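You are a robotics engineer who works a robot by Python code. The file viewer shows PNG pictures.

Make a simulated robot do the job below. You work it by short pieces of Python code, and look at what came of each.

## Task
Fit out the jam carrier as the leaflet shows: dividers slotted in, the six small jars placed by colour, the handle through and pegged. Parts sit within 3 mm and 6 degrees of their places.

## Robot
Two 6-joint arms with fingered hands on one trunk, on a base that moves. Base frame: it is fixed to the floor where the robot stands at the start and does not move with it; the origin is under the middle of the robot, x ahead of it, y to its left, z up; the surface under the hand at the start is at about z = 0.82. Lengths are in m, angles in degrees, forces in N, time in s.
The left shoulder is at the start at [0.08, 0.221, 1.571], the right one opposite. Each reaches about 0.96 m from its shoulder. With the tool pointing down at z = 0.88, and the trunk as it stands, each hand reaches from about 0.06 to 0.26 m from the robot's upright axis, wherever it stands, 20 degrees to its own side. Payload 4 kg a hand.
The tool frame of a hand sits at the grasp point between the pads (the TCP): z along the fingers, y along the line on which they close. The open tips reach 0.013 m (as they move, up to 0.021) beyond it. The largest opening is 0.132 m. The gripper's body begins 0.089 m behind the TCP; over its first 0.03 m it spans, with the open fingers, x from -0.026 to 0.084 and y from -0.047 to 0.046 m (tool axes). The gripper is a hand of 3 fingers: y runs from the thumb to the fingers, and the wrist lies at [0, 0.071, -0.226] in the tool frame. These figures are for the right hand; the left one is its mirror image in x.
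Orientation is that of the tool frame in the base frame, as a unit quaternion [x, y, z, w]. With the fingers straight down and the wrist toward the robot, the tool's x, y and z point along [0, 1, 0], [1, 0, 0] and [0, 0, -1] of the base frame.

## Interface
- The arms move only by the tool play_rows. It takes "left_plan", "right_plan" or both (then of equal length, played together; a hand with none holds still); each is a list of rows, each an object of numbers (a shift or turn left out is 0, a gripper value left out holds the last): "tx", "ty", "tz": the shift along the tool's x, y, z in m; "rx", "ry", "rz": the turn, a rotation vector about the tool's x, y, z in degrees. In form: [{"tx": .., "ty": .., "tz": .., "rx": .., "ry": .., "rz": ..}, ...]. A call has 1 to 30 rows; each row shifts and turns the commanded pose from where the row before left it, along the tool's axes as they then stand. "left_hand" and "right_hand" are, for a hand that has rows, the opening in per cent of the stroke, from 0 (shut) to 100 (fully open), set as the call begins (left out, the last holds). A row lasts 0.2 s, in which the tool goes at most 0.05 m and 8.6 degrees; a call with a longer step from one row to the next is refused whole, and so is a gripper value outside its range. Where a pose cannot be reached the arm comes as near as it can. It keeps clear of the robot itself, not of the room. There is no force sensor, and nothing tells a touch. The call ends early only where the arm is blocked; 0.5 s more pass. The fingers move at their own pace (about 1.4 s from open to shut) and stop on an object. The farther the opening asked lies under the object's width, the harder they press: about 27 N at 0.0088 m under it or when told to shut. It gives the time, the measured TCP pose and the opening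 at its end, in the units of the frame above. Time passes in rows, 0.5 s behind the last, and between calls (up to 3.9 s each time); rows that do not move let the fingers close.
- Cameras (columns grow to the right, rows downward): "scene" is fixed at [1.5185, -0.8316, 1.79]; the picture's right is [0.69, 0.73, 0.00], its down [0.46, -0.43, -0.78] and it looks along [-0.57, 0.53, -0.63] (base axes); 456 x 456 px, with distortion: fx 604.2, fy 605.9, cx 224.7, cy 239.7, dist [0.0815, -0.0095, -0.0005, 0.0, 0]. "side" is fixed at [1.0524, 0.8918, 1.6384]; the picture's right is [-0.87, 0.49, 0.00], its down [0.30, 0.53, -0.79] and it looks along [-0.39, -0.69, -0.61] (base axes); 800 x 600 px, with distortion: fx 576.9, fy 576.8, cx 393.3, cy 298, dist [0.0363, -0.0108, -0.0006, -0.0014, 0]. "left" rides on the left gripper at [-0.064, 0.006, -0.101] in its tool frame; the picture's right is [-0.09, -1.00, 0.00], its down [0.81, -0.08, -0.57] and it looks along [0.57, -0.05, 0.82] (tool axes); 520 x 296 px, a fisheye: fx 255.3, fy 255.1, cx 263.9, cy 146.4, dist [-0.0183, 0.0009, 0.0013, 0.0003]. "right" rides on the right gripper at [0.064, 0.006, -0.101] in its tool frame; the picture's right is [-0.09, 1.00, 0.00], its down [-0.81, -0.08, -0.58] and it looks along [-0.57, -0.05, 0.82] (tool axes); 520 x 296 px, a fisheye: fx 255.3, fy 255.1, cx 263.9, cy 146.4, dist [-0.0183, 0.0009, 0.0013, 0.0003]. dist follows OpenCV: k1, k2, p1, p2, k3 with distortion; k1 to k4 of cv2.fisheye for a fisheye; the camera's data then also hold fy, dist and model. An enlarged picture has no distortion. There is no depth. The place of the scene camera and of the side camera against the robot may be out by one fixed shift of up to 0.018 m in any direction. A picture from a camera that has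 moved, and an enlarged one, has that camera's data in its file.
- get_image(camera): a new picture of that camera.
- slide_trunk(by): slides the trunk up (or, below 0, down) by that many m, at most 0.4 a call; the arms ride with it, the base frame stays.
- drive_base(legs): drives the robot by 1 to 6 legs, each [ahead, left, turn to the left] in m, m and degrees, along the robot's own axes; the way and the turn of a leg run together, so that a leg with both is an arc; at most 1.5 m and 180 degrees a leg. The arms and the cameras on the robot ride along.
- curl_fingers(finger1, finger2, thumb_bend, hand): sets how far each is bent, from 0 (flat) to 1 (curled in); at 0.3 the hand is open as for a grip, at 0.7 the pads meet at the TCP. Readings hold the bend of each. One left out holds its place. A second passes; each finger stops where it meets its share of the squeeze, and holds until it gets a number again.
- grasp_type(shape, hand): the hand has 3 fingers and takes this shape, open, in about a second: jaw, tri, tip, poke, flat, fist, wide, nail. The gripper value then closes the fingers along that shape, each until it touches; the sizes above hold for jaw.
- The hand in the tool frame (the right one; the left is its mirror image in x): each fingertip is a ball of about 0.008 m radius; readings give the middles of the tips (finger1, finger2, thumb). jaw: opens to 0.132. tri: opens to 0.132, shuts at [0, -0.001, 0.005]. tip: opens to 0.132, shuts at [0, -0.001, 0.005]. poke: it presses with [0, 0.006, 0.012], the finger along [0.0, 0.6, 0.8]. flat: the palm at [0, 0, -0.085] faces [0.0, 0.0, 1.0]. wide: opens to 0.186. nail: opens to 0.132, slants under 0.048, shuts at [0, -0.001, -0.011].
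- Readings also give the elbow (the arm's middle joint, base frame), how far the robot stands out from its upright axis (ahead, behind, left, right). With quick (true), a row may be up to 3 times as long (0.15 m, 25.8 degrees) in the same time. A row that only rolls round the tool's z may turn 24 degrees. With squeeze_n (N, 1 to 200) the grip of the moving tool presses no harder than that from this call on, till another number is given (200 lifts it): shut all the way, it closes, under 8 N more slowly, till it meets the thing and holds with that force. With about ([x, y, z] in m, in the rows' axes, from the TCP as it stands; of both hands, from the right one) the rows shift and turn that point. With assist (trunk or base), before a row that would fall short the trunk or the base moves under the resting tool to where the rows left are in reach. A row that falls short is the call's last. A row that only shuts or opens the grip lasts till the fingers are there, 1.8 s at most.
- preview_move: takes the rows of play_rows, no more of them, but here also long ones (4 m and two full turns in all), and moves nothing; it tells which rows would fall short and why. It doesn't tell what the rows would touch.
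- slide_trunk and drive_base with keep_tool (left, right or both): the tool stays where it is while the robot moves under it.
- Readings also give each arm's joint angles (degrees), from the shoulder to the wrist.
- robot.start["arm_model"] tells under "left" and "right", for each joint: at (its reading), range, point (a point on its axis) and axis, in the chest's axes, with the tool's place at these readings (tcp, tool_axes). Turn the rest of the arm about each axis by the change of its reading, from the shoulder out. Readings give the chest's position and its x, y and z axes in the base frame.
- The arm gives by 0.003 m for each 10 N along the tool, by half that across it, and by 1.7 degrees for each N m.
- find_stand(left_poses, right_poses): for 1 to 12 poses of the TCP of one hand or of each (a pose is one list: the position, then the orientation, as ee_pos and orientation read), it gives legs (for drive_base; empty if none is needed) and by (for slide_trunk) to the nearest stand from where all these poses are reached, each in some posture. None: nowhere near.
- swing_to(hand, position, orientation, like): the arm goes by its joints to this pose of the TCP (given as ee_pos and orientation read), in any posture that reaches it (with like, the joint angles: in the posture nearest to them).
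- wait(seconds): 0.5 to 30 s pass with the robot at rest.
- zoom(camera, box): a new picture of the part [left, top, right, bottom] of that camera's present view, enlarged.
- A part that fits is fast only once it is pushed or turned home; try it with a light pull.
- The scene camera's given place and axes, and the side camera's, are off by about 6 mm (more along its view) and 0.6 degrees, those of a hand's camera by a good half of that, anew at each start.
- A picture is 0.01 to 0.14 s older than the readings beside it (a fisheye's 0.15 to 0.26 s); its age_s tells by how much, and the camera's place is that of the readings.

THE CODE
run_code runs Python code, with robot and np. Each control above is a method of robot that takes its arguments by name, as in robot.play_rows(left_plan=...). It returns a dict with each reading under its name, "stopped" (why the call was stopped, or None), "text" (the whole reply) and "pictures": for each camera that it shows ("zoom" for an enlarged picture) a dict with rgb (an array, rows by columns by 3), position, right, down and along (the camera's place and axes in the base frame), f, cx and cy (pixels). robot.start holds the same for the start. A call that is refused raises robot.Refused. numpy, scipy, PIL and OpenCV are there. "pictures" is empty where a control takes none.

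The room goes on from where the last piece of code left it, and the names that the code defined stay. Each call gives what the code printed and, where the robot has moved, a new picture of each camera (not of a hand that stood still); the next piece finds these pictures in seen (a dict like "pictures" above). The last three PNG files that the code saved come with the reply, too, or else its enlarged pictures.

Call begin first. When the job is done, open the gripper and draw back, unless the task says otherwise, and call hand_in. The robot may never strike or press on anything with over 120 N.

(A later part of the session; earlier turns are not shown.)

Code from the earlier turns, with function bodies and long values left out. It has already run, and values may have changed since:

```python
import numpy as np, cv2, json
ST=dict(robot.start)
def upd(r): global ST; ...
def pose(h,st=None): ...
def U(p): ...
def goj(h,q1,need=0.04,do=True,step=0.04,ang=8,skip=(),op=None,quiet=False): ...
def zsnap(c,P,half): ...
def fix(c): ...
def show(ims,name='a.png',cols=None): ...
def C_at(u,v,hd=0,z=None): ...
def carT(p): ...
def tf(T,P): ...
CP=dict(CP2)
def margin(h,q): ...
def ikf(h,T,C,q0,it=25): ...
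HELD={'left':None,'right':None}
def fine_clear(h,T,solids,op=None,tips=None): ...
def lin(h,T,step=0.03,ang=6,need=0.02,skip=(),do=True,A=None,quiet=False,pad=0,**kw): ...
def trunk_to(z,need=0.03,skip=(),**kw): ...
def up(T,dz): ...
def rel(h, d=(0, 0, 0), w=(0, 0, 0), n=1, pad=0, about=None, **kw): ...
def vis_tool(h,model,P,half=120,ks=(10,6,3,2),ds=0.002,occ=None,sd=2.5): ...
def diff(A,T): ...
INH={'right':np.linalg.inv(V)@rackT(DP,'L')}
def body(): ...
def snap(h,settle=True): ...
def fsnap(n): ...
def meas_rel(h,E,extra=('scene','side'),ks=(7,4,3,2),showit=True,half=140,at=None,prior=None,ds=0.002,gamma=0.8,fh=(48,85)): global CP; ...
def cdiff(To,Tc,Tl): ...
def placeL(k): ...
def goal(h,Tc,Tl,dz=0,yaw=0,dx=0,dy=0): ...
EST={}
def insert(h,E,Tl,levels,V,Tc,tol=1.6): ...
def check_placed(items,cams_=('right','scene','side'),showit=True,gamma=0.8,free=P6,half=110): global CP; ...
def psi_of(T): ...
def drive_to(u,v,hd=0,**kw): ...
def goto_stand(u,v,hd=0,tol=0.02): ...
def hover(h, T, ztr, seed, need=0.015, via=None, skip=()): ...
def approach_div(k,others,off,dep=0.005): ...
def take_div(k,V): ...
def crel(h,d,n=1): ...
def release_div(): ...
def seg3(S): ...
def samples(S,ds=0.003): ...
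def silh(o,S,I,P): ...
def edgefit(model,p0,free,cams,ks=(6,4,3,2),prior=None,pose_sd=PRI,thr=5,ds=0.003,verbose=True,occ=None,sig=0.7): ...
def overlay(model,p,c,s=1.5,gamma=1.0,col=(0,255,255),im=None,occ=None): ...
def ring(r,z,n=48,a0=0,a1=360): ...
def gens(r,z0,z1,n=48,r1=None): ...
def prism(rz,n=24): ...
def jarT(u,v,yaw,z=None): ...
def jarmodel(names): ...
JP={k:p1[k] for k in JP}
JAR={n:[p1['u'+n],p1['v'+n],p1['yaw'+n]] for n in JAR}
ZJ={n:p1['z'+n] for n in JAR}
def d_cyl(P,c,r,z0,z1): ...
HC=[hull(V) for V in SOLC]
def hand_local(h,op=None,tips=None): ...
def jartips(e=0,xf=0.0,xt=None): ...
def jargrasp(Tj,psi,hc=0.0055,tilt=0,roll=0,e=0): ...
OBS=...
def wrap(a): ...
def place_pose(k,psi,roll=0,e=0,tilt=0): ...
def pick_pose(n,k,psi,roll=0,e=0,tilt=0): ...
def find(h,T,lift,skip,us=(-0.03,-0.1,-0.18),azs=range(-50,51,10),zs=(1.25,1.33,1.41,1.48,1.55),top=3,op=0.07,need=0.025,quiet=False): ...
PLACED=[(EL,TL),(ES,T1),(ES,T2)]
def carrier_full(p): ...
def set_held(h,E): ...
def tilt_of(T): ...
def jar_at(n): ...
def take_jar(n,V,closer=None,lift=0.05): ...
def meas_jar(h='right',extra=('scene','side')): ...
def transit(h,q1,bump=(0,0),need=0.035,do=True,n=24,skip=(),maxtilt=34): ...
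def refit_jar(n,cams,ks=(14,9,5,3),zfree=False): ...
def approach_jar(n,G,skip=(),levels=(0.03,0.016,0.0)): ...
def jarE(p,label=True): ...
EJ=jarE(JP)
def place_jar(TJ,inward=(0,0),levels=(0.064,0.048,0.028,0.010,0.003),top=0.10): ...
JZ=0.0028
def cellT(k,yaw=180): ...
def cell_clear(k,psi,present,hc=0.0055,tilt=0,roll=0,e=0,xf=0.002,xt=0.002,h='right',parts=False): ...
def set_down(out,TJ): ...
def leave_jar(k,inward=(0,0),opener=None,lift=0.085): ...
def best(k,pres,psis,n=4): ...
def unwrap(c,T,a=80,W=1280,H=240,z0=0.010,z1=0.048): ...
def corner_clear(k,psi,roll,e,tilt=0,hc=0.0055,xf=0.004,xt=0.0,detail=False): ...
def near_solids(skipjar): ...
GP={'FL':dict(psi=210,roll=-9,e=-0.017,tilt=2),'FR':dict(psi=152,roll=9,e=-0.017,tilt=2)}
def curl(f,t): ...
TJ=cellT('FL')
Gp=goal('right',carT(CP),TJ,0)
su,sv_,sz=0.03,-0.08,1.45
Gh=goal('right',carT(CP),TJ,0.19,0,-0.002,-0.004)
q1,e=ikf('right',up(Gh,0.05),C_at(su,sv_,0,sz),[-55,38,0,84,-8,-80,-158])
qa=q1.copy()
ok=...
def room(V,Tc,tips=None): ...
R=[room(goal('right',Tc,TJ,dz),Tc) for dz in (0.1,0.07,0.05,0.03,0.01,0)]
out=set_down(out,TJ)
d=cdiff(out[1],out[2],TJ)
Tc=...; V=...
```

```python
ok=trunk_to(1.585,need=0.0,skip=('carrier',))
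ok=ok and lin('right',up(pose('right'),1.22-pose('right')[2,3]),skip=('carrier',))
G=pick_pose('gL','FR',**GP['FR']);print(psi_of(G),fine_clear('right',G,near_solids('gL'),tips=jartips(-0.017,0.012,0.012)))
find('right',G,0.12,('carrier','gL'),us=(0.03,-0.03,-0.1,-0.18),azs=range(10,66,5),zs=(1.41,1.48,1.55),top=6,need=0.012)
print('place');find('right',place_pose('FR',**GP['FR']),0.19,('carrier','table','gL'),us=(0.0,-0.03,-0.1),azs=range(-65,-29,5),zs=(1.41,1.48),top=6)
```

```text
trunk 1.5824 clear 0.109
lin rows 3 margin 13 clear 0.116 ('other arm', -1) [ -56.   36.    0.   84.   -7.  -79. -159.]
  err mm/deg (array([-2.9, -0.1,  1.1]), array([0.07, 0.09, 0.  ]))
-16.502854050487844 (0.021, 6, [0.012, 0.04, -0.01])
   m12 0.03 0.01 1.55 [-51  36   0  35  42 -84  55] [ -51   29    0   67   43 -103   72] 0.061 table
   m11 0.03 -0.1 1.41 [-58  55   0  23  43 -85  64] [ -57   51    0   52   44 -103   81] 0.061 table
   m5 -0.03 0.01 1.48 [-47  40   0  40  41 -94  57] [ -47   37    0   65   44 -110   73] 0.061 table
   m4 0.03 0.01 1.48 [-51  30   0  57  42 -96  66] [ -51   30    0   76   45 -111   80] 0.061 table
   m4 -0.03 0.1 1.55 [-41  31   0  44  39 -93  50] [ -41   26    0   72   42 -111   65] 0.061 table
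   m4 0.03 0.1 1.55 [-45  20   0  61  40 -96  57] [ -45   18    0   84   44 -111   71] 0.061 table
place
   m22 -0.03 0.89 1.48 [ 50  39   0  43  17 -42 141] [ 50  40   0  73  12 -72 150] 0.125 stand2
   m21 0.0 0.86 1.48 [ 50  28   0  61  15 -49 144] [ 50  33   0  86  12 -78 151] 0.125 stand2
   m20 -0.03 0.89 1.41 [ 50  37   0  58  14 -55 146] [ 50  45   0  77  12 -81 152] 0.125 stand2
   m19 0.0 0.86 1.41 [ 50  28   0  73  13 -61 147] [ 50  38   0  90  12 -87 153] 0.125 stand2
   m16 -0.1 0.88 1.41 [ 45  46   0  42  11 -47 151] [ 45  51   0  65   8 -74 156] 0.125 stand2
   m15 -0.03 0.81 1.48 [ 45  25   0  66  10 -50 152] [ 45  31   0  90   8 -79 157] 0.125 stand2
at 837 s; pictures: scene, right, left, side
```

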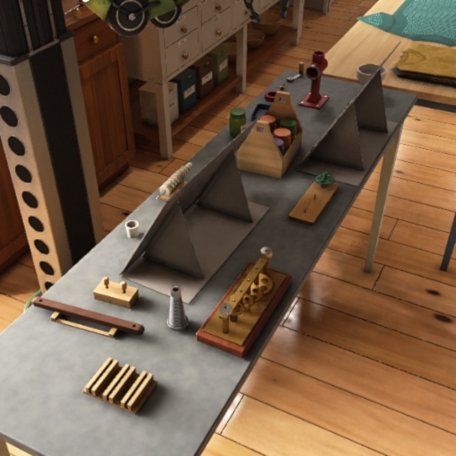

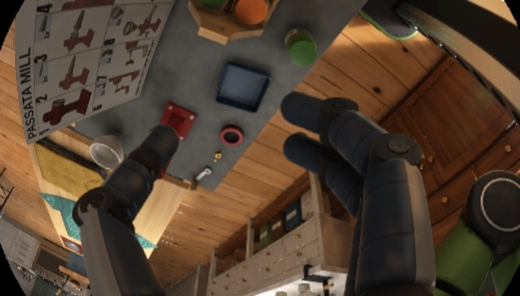

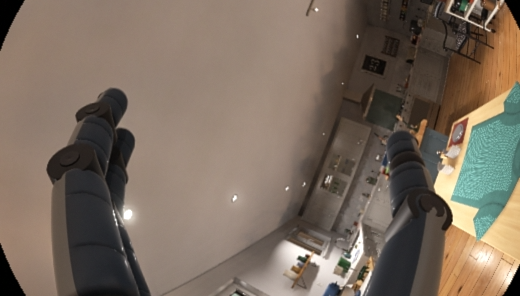

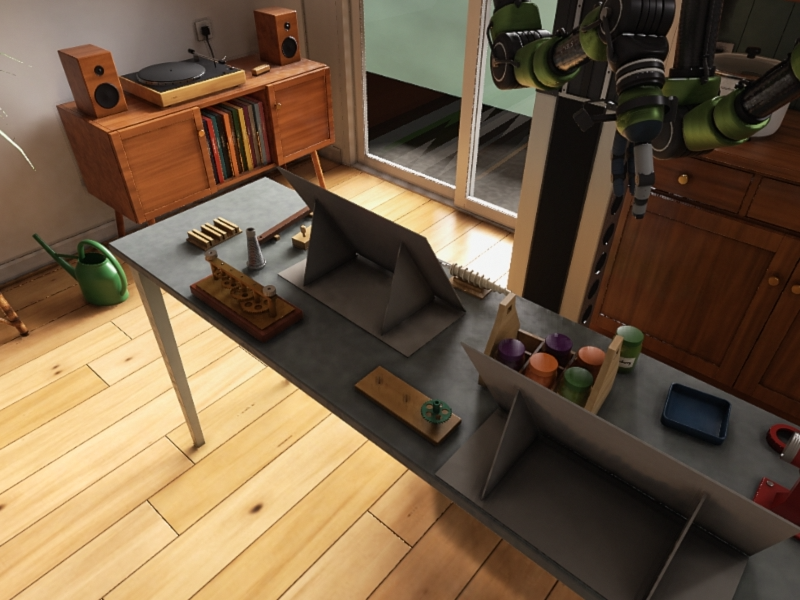

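```python
ok=goto_stand(0.03,0.01)
qv=np.array([-51,33,0,80,43,-108,78.])
ok=ok and goj('right',qv,need=0.06)
curl(0.60,0.38)
ok=ok and hover('right',up(G,0.12),1.55,[-51,29,0,67,43,-103,72],need=0.01)
if ok:
    P=tf(jarT(*JAR['gL'],ZJ['gL']),[0,0,0.045])
    cams=[fix(zsnap(snap('right'),P,90)),fix(zsnap(fsnap('scene'),P,30)),fix(zsnap(fsnap('side'),P,50))]
    show(refit_jar('gL',cams),cols=3)
```

```text
drive clear (np.float64(0.11888820228097968), 'other arm', -1, 'left', np.float64(0.5641025641025641))
base [0.0286 0.0103 0.2   ]
rows 33 clear (np.float64(0.06614593289579868), 'other arm', -1)
right [-51.0, 33.0, 0.0, 80.0, 43.0, -107.9, 78.1] [0.4299 0.3133 1.1654]
curl 0.6 0.38 [0.6, 0.6, 0.38] [[0.0121, 0.024, 0.0048], [-0.0128, 0.0241, 0.0043], [0.0001, -0.0612, 0.0042]]
hover q [ -51.   30.    0.   66.   43. -103.   72.] 0.0001
trunk 1.5514 clear 0.022
gL [ 0.3787  0.291  11.3817] moved mm [ 0.  -0.7] pts [109, 134, 130] 0.33
at 850 s; pictures: scene, right, left, side, a.png
```

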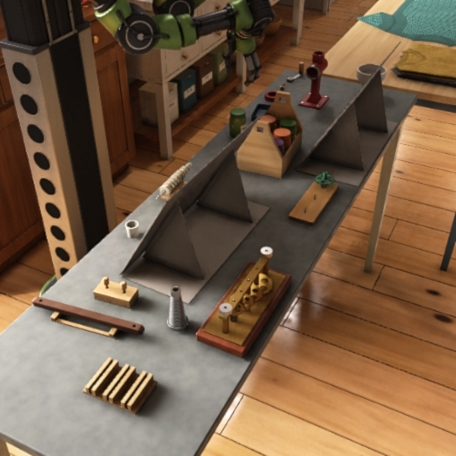

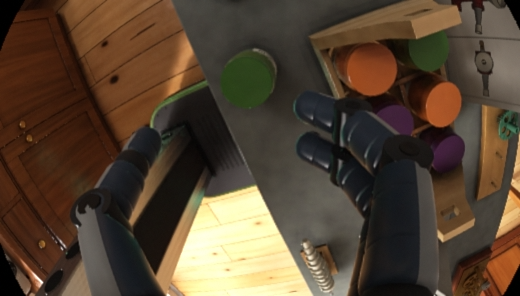

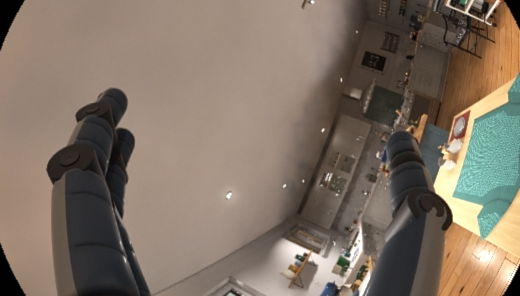

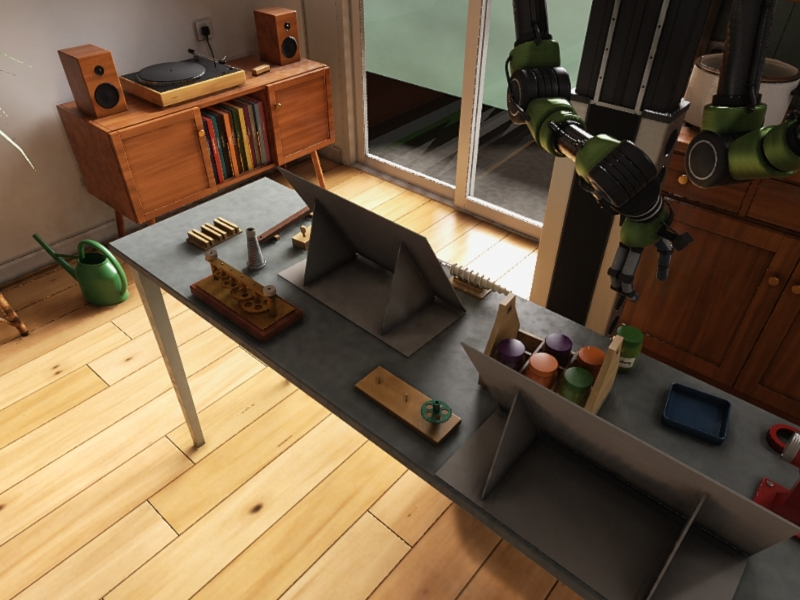

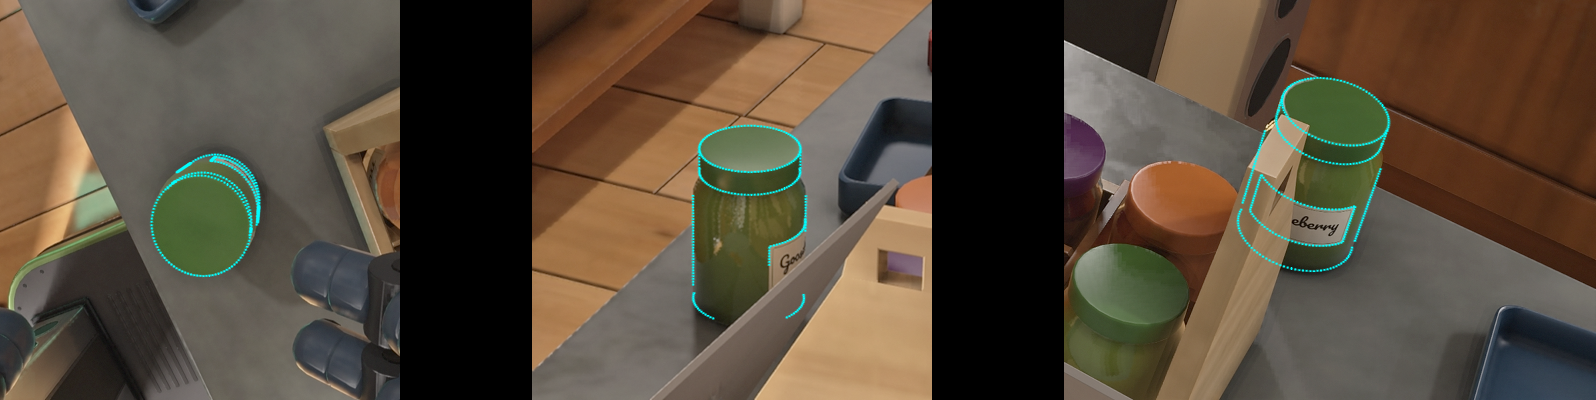

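```python
G=pick_pose('gL','FR',**GP['FR'])
cl=min(fine_clear('right',up(G,dz),list(carrier_full(CP)[1]),tips=ST['right_fingertips']) for dz in (0,0.02,0.05,0.08));print(cl)
if cl[0]>0.012: V=approach_jar('gL',G,skip=('carrier',))
```

```text
(0.0168, 43, [0.012, 0.047, -0.037])
(array([ 3.4, -0.5, 49.9]), array([-0.2 , -0.47,  0.13])) [136] 0.47
(array([-2.8, -0.7, 30.7]), array([ 0.13, -0.06,  0.13])) [136] 0.48
(array([-0.1,  0.3, 15.7]), array([-0.05,  0.45, -0.36])) [156] 0.36
(array([-0.8, -0.6, -0.5]), array([0.1 , 0.08, 0.18])) [156] 0.42
at 857 s; pictures: scene, right, side, a.png
```

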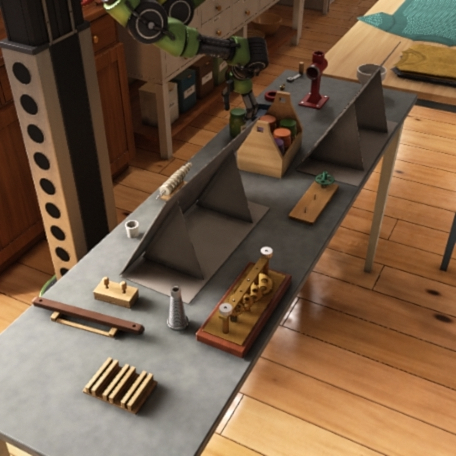

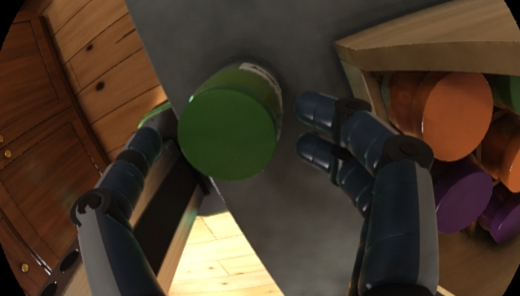

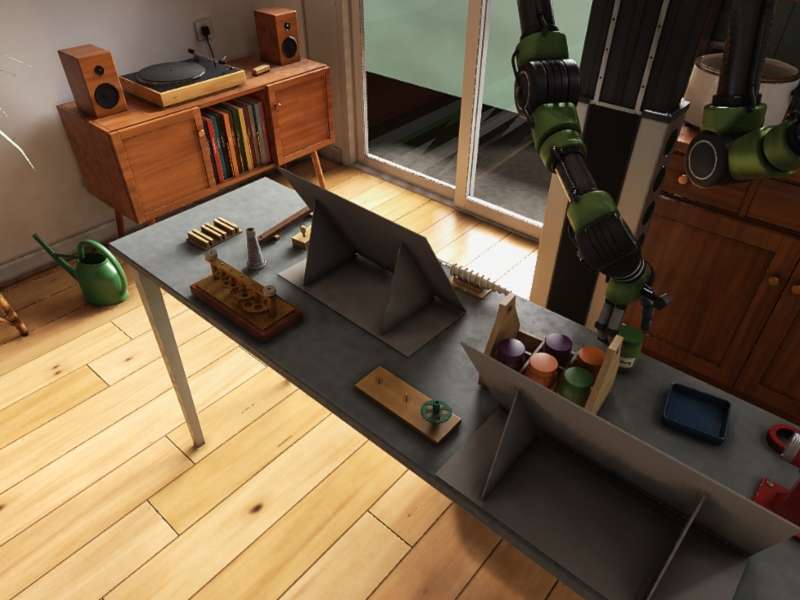

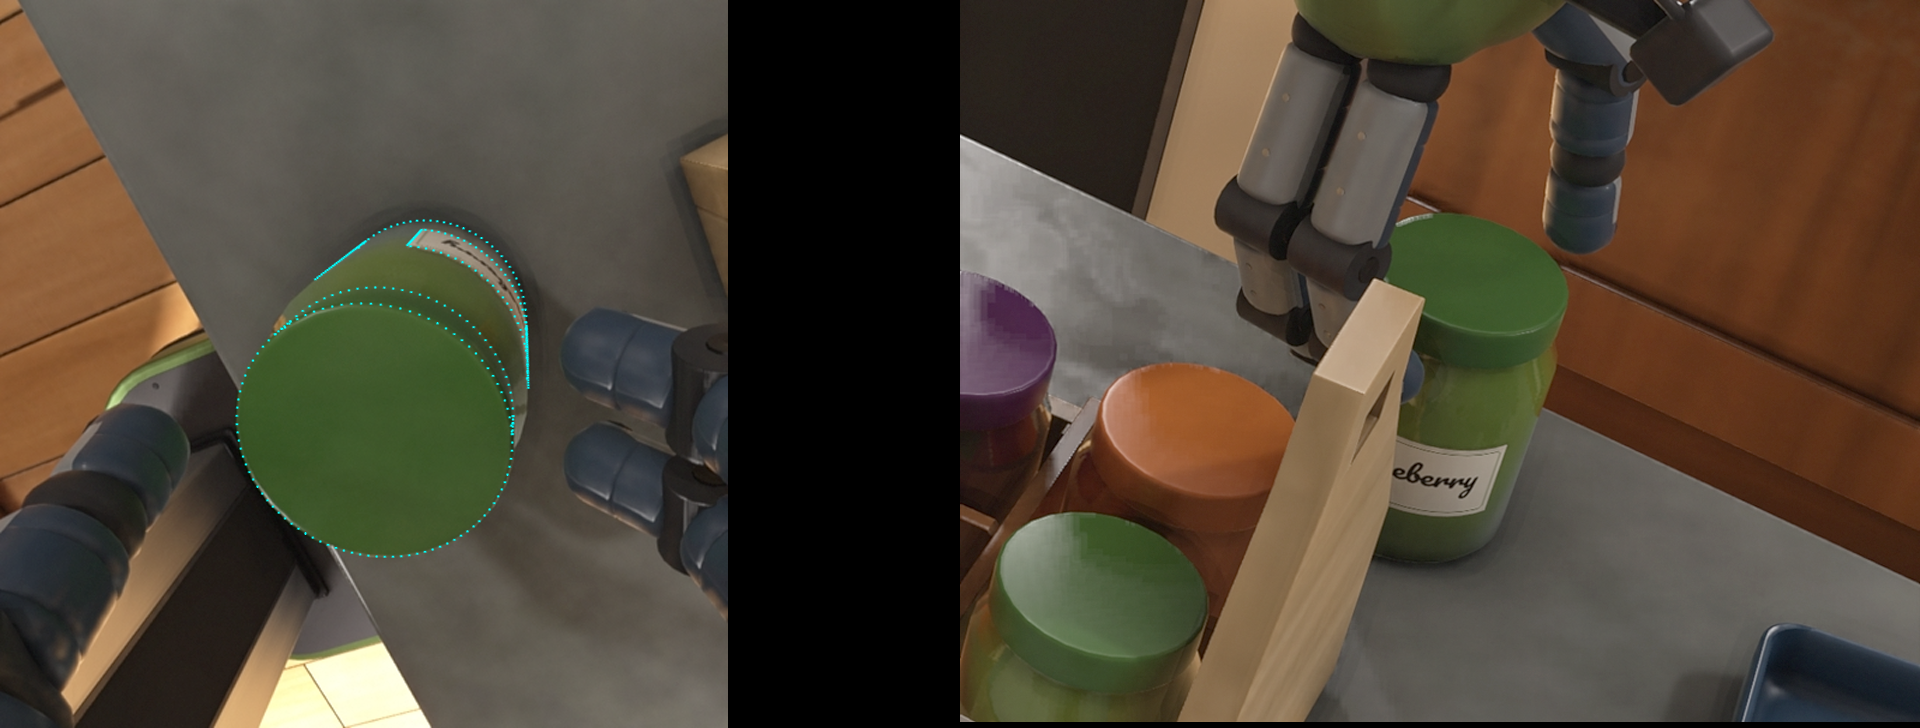

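```python
curl(0.66,0.44);curl(0.72,0.51);upd(robot.wait(seconds=0.6));curl(0.725,0.55);upd(robot.wait(seconds=0.6));print(ST['right_opening'])
m=jar_at('gL');V2,cz=vis_tool('right',m,tf(jarT(*JAR['gL'],ZJ['gL']),[0,0,0.06]),ks=(10,6,3,2),half=110);print(diff(V2,V),edgefit.npts,edgefit.med)
INH['right']=np.linalg.inv(V2)@jarT(*JAR['gL'],ZJ['gL']);OBS.pop('gL',None)
rel('right',(0,0,0.012),n=4);upd(robot.wait(seconds=1.0))
meas_jar();set_held('right',EJ);print(ST['right_fingertips'],ST['right_opening'])
```

```text
curl 0.66 0.44 [0.66, 0.66, 0.44] [[0.0116, 0.0152, 0.0052], [-0.0114, 0.014, 0.0045], [0.0002, -0.0533, 0.0047]]
curl 0.72 0.51 [0.68, 0.69, 0.47] [[0.0118, 0.0108, 0.0044], [-0.0117, 0.0099, 0.0058], [-0.0006, -0.0472, 0.0043]]
curl 0.725 0.55 [0.68, 0.69, 0.46] [[0.0118, 0.0108, 0.0044], [-0.013, 0.01, 0.005], [-0.0006, -0.0472, 0.0043]]
0.0442
(array([ 0.6, -0. ,  0.6]), array([-0.05, -0.06,  0.06])) [97] 0.4847750789907765
pts [97, 110, 102] med px 0.20 {'x': (0.0002, 0.0008), 'y': (-0.0001, 0.0008), 'z': (-0.0003, 0.0008), 'rol': (-0.2164, 0.1109), 'pit': (-0.0592, 0.1402), 'yaw': (0.9804, 0.3051)}
lid centre in hand [  1.6 -17.1  -0.5] tilt 0.3
[[0.0118, 0.0108, 0.0044], [-0.013, 0.01, 0.005], [-0.0006, -0.0472, 0.0043]] 0.0443
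at 865 s; pictures: scene, right, side, a.png
```

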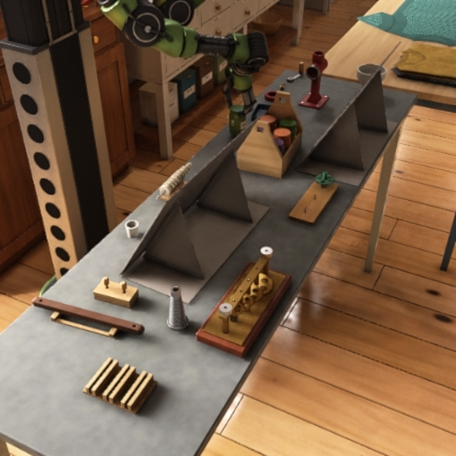

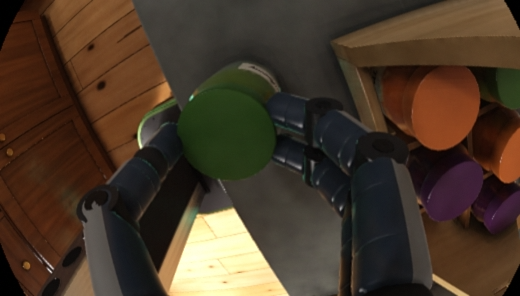

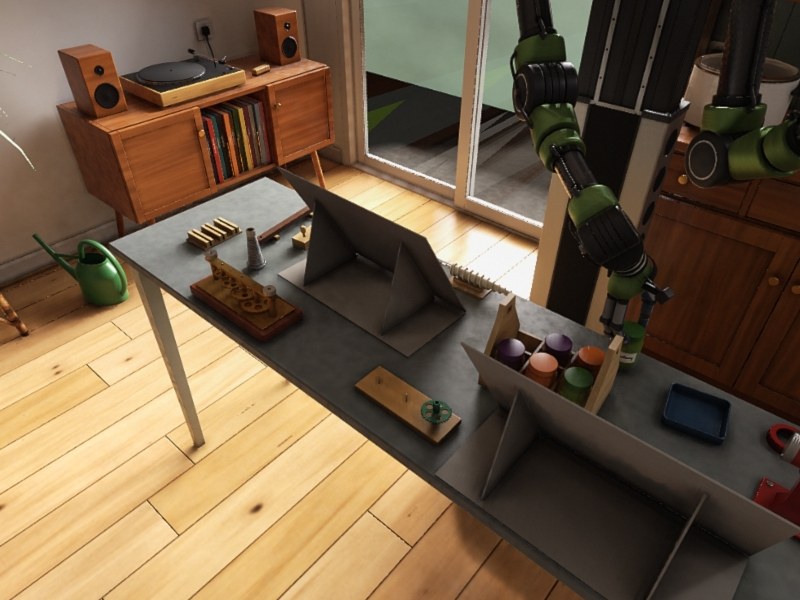

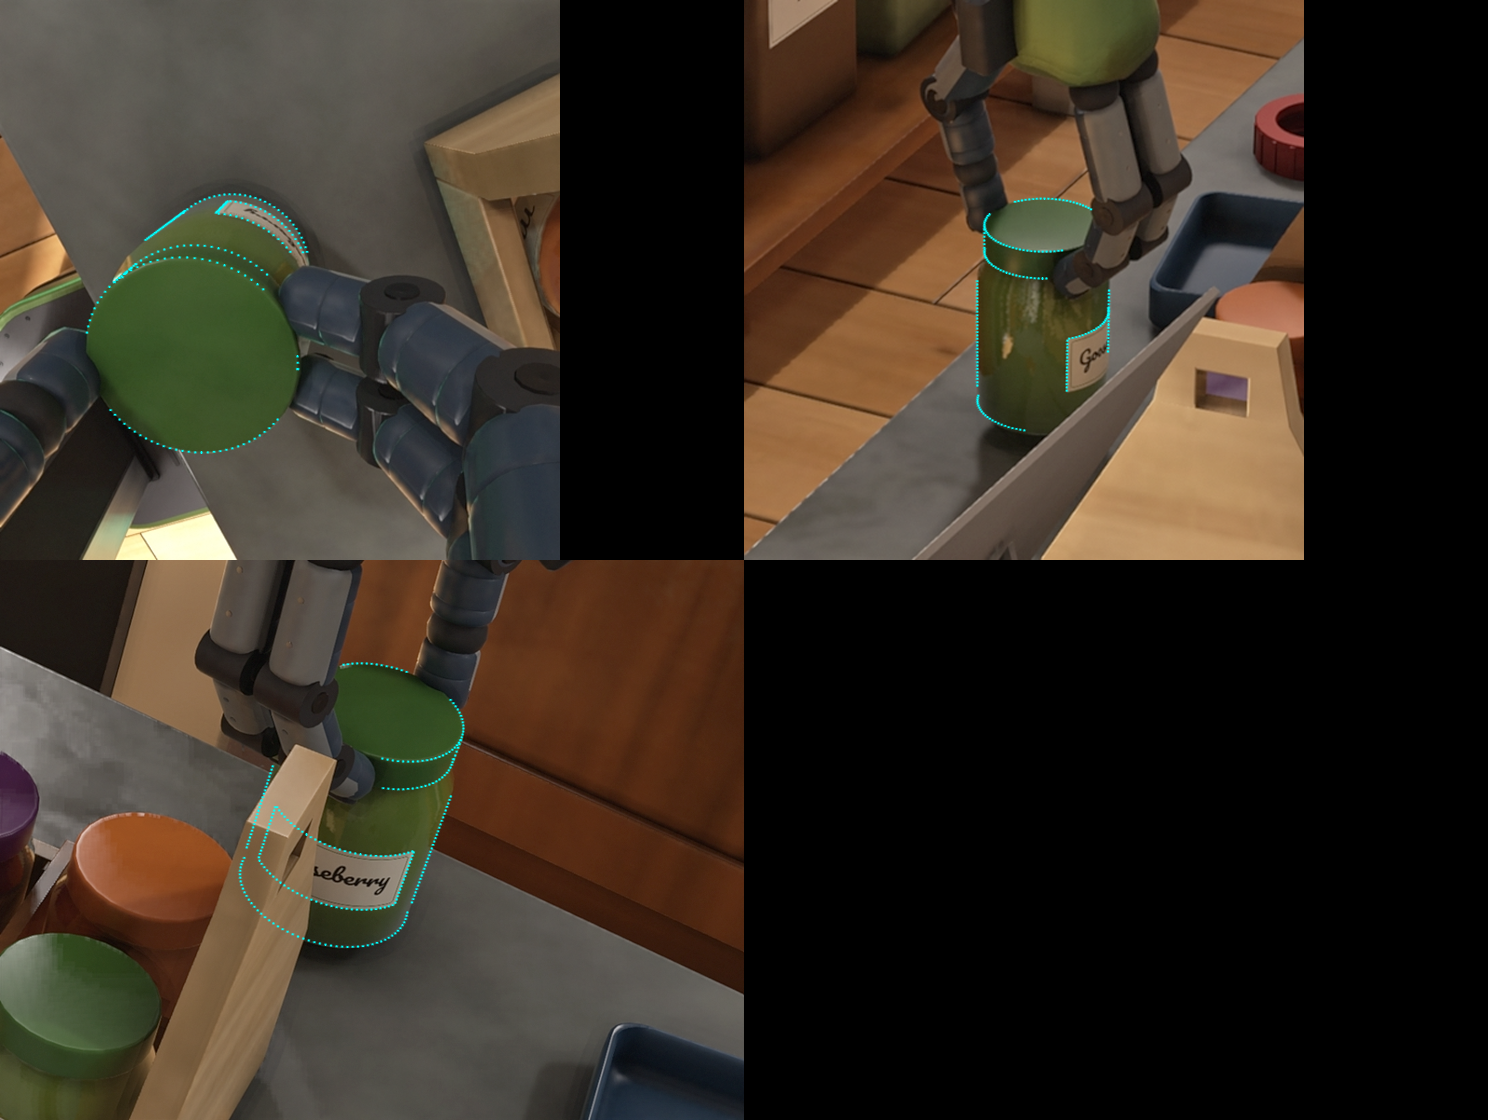

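```python
rel('right',(-0.005,0,0.05),n=5)
ok=trunk_to(1.585,need=0.0,skip=('carrier',)) and lin('right',up(pose('right'),0.10),skip=('carrier',),step=0.02)
TJ=cellT('FR');TJ[0,3]-=0.0002
Gp=goal('right',carT(CP),TJ,0)
su,sv_,sz=-0.02,0.87,1.47
Gh=goal('right',carT(CP),TJ,0.19,0,-0.002,0.004)
q1,e=ikf('right',up(Gh,0.05),C_at(su,sv_,0,sz),[50,40,0,80,12,-80,151]);print(np.round(q1),e,margin('right',q1),np.round(ikf('right',Gp,C_at(su,sv_,0,sz),q1)[0]))
if ok:
    qa=np.array(ST['right_joint angles']);qa[0]=-51;qa[1]=34;qa[3]=78
    qb=q1.copy();qb[0]=-48
    print(transit('right',qb,need=0.04,do=False))
```

```text
trunk 1.5834 clear 0.064
lin rows 5 margin 7 clear 0.107 ('other arm', -1) [ -52.   29.    0.   75.   44. -108.   78.]
  err mm/deg (array([-0.4, -0.9,  1.2]), array([0., 0., 0.]))
[ 49.  40.   0.  85.  11. -83. 154.] 1.2700151838388771e-05 18.327593983503675 [ 49.  33.   0.  56.  14. -48. 145.]
transit rows 24 clear 0.054 carrier max tilt 10
True
at 869 s; pictures: scene, right, left, side
```

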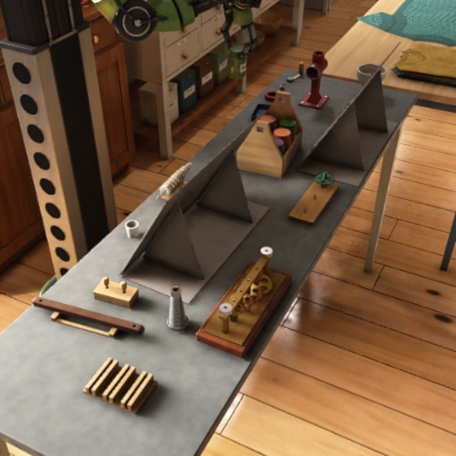

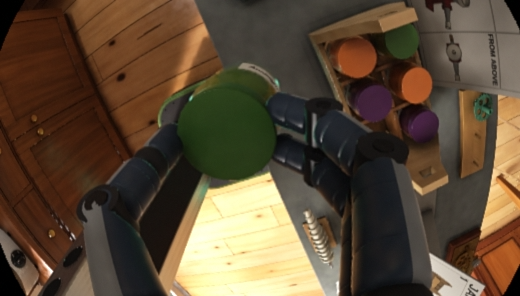

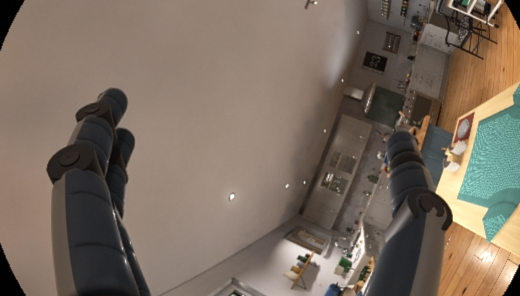

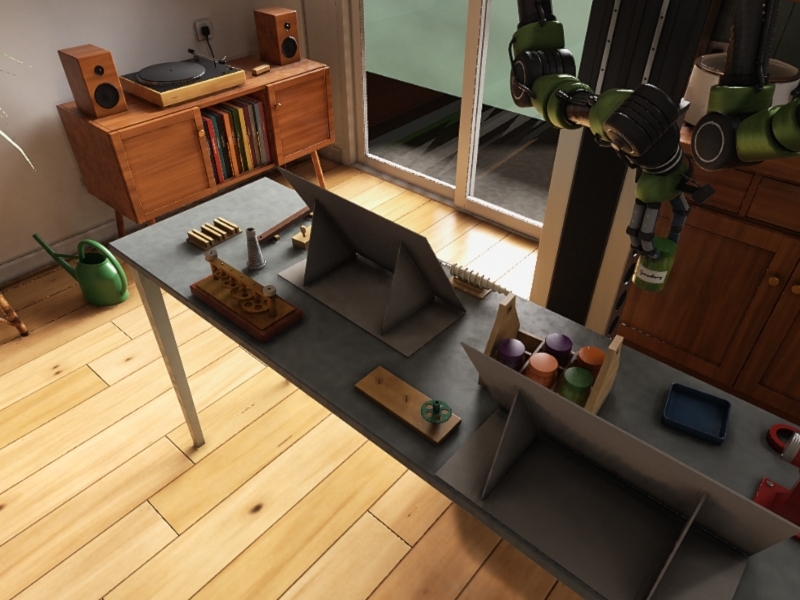

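```python
meas_jar(extra=('side','scene'));set_held('right',EJ)
ok=transit('right',qb,need=0.04)
ok=ok and goj('right',q1,need=0.05,step=0.03)
ok=ok and goto_stand(su,sv_)
print(bool(ok),ST['right_opening'])
if ok:
    Gh=goal('right',carT(CP),TJ,0.19,0,-0.002,0.004)
    ok=hover('right',Gh,sz,q1,need=0.01)
if ok:
    V,To,Tc=meas_rel('right',EJ,ks=(10,6,3,2),prior=dict(rol=3,pit=3,yaw=0.7,x=0.003,y=0.003,z=0.002));print(cdiff(To,Tc,TJ),edgefit.npts,edgefit.med)
    R=[room(goal('right',Tc,TJ,dz),Tc) for dz in (0.1,0.07,0.05,0.03,0.01,0)];print(R)
    print(lin('right',goal('right',Tc,TJ,0),do=False,skip=('carrier','table')))
```

```text
pts [84, 153, 138] med px 0.39 {'x': (0.0005, 0.0007), 'y': (0.0004, 0.0008), 'z': (0.0002, 0.0007), 'rol': (0.085, 0.1069), 'pit': (-0.2255, 0.1394), 'yaw': (-1.3298, 0.3014)}
lid centre in hand [  1.7 -17.1  -0.6] tilt 0.5
transit rows 24 clear 0.054 carrier max tilt 10
  at [-47.8, 39.5, 0.0, 85.3, 10.7, -83.0, 153.5]
rows 38 clear (np.float64(0.1110503446111591), 'stand2', np.int64(100))
right [49.5, 38.7, 0.0, 86.5, 10.8, -83.6, 153.5] [ 0.5394 -0.7042  1.2595]
drive clear (np.float64(0.09428626353567297), 'stand1', np.int64(87), 'right', np.float64(0.28205128205128205))
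base [-0.014   0.8761  0.2   ]
True 0.0441
hover q [ 50.  36.   0.  83.  12. -77. 151.] 0.0
trunk 1.47 clear 0.032
carrier moved [-0.1  1.1] -0.06 | slip in hand [-0.8  0.3 -0.4] [0.1 0.8 0.5]
(array([  4.6,   4.5, 189.2]), array([-0.17, -0.65,  0.67])) [888, 1401, 1348] 0.353888701209542
[(11.9, 85.1), (7.0, 56.0), (7.0, 37.3), (7.0, 20.4), (7.0, 7.6), (7.0, 4.6)]
lin rows 7 margin 22 clear 0.099 ('stand2', np.int64(84)) [ 51.  32.   0.  58.  15. -49. 143.]
True
at 892 s; pictures: scene, right, left, side, a.png
```

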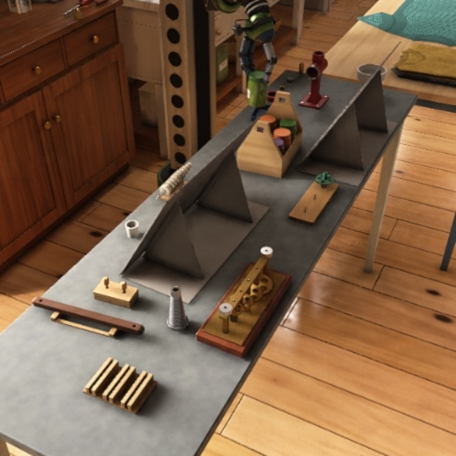

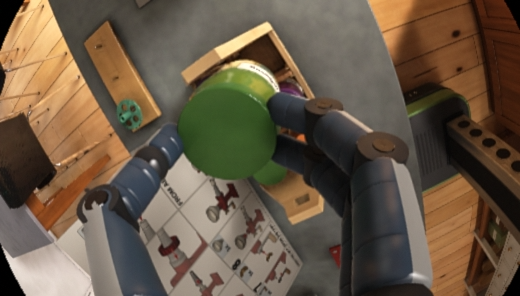

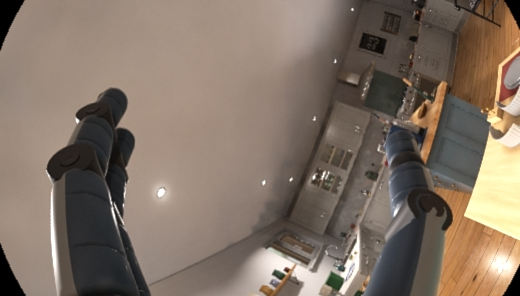

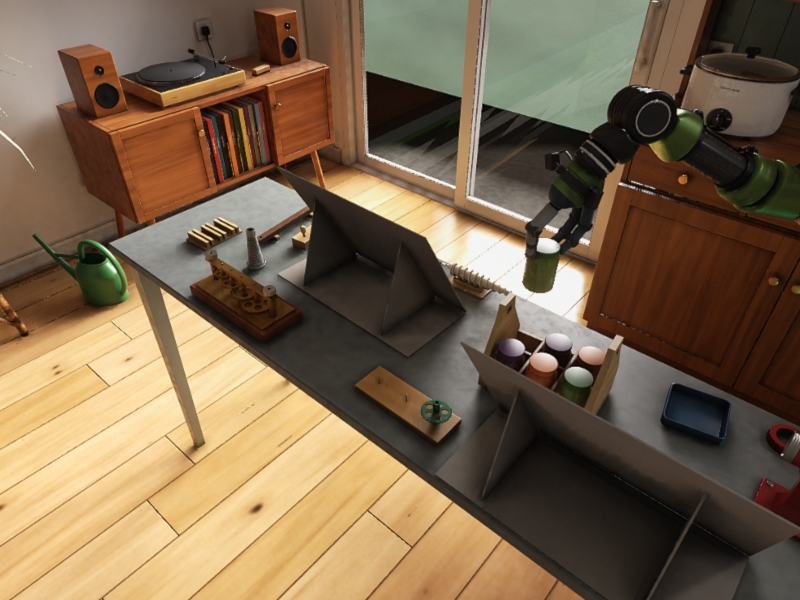

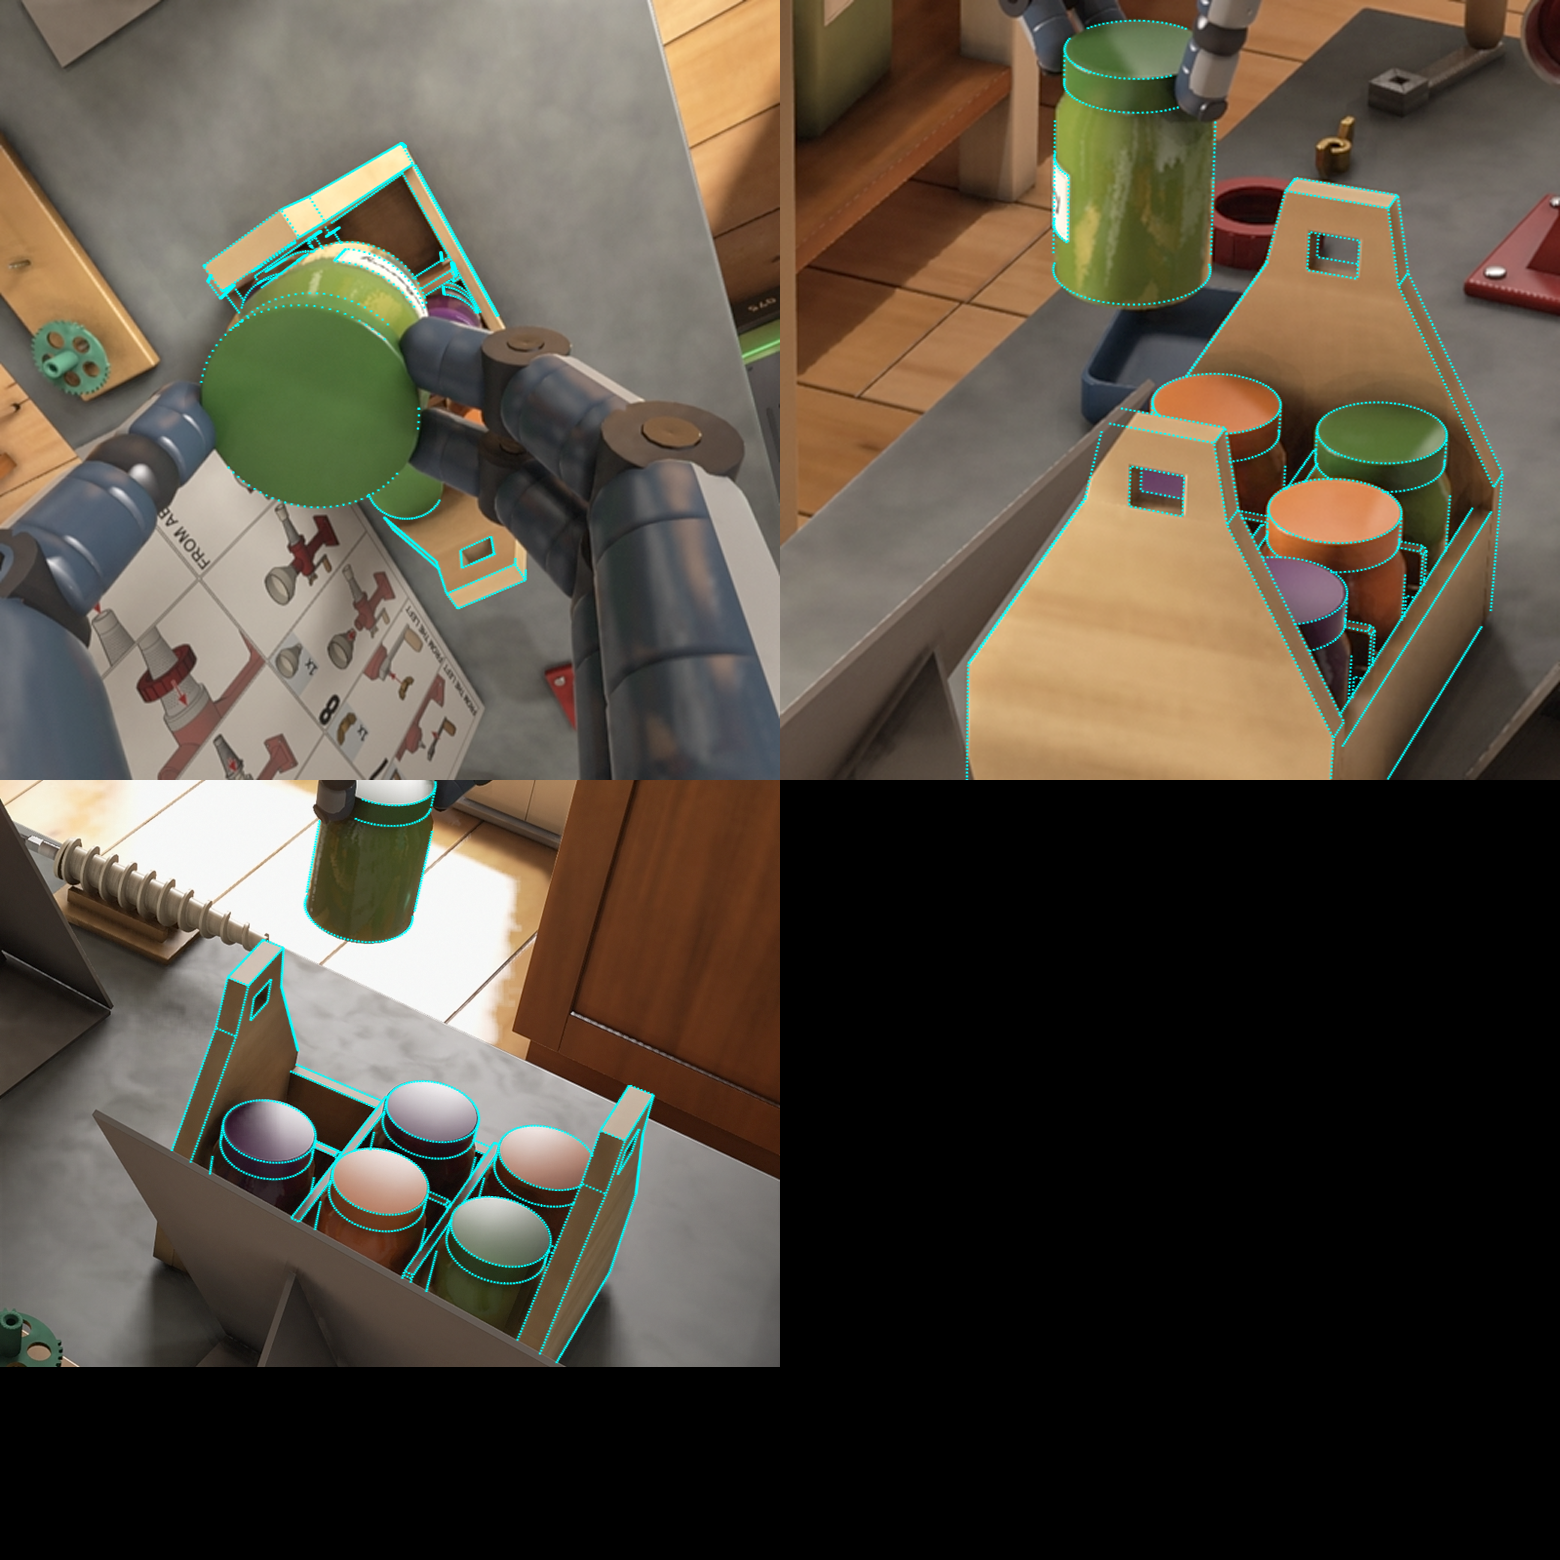

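```python
out=place_jar(TJ,inward=(0,0.004),levels=(0.064,0.048,0.032,0.018,0.009,0.003))
V,To,Tc=out;print(room(V,Tc))
```

```text
carrier moved [0.  0.1] -0.01 | slip in hand [ 0.  -0.   0.1] [-0.   0.   0.3]
(array([  4.5,   4.5, 189.2]), array([-0.15, -0.68,  1.02])) [888, 1395, 1350] 0.35
carrier moved [-0.7 -0.8] 0.04 | slip in hand [-0.   0.1  0.1] [ 0.   0.1 -0.2]
0.189 (array([ -0.3,   4.2, 189. ]), array([ 0.21,  0.02, -0.15])) [871, 1342, 1347] 0.36
carrier moved [0.8 0.5] 0.0 | slip in hand [ 0.  -0.  -0.3] [-0.1 -0.3 -0.1]
0.1 (array([-1.4,  5.4, 99.8]), array([-0.07,  0.22, -0.31])) [1015, 1369, 1347] 0.32
carrier moved [ 0.2 -0. ] -0.04 | slip in hand [-0.1  0.  -0.1] [ 0.1  0.1 -0.1]
(array([ 0.6,  3.5, 64.5]), array([-0.12, -0.12,  0.02]))
carrier moved [-0.8  0.7] -0.03 | slip in hand [-0.1  0.1  0.4] [ 0.1  0.3 -0.2]
0.064 (array([ 0.7,  0.1, 63.4]), array([-0.03, -0.3 , -0.04])) [917, 1270, 1258] 0.35
carrier moved [ 0.1 -0.5] 0.02 | slip in hand [ 0. -0. -0.] [-0.  -0.1 -0.2]
0.048 (array([-0.8, -0.2, 47.8]), array([ 0.11, -0.16, -0.19])) [912, 1279, 1242] 0.34
carrier moved [ 0.6 -0.2] 0.01 | slip in hand [ 0.4 -0.2 -0.4] [-0.1 -0.7 -0.1]
0.032 (array([-1.3, -0.9, 32.6]), array([0.05, 0.6 , 0.05])) [899, 1234, 1232] 0.36
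carrier moved [-0.5  0.2] -0.01 | slip in hand [-0.3  0.2  0.2] [ 0.1  0.3 -0.2]
0.018 (array([ 0.6,  0.8, 18.5]), array([ 0.03, -0.15, -0.07])) [799, 1230, 1230] 0.37
carrier moved [0.1 0.3] -0.03 | slip in hand [0.1 0.  0.2] [-0.  -0.  -0.3]
0.009 (array([-0.2,  0. ,  9.4]), array([ 0.12, -0.03, -0.22])) [788, 1219, 1220] 0.35
carrier moved [-0.5  0.2] 0.0 | slip in hand [-0.1 -0.1 -0.1] [-0.1  0.1 -0.3]
0.003 (array([0.7, 0.6, 2.8]), array([ 0.31, -0.17, -0.54])) [753, 1209, 1228] 0.38
(7.6, 4.9)
at 908 s; pictures: scene, right, side, a.png
```

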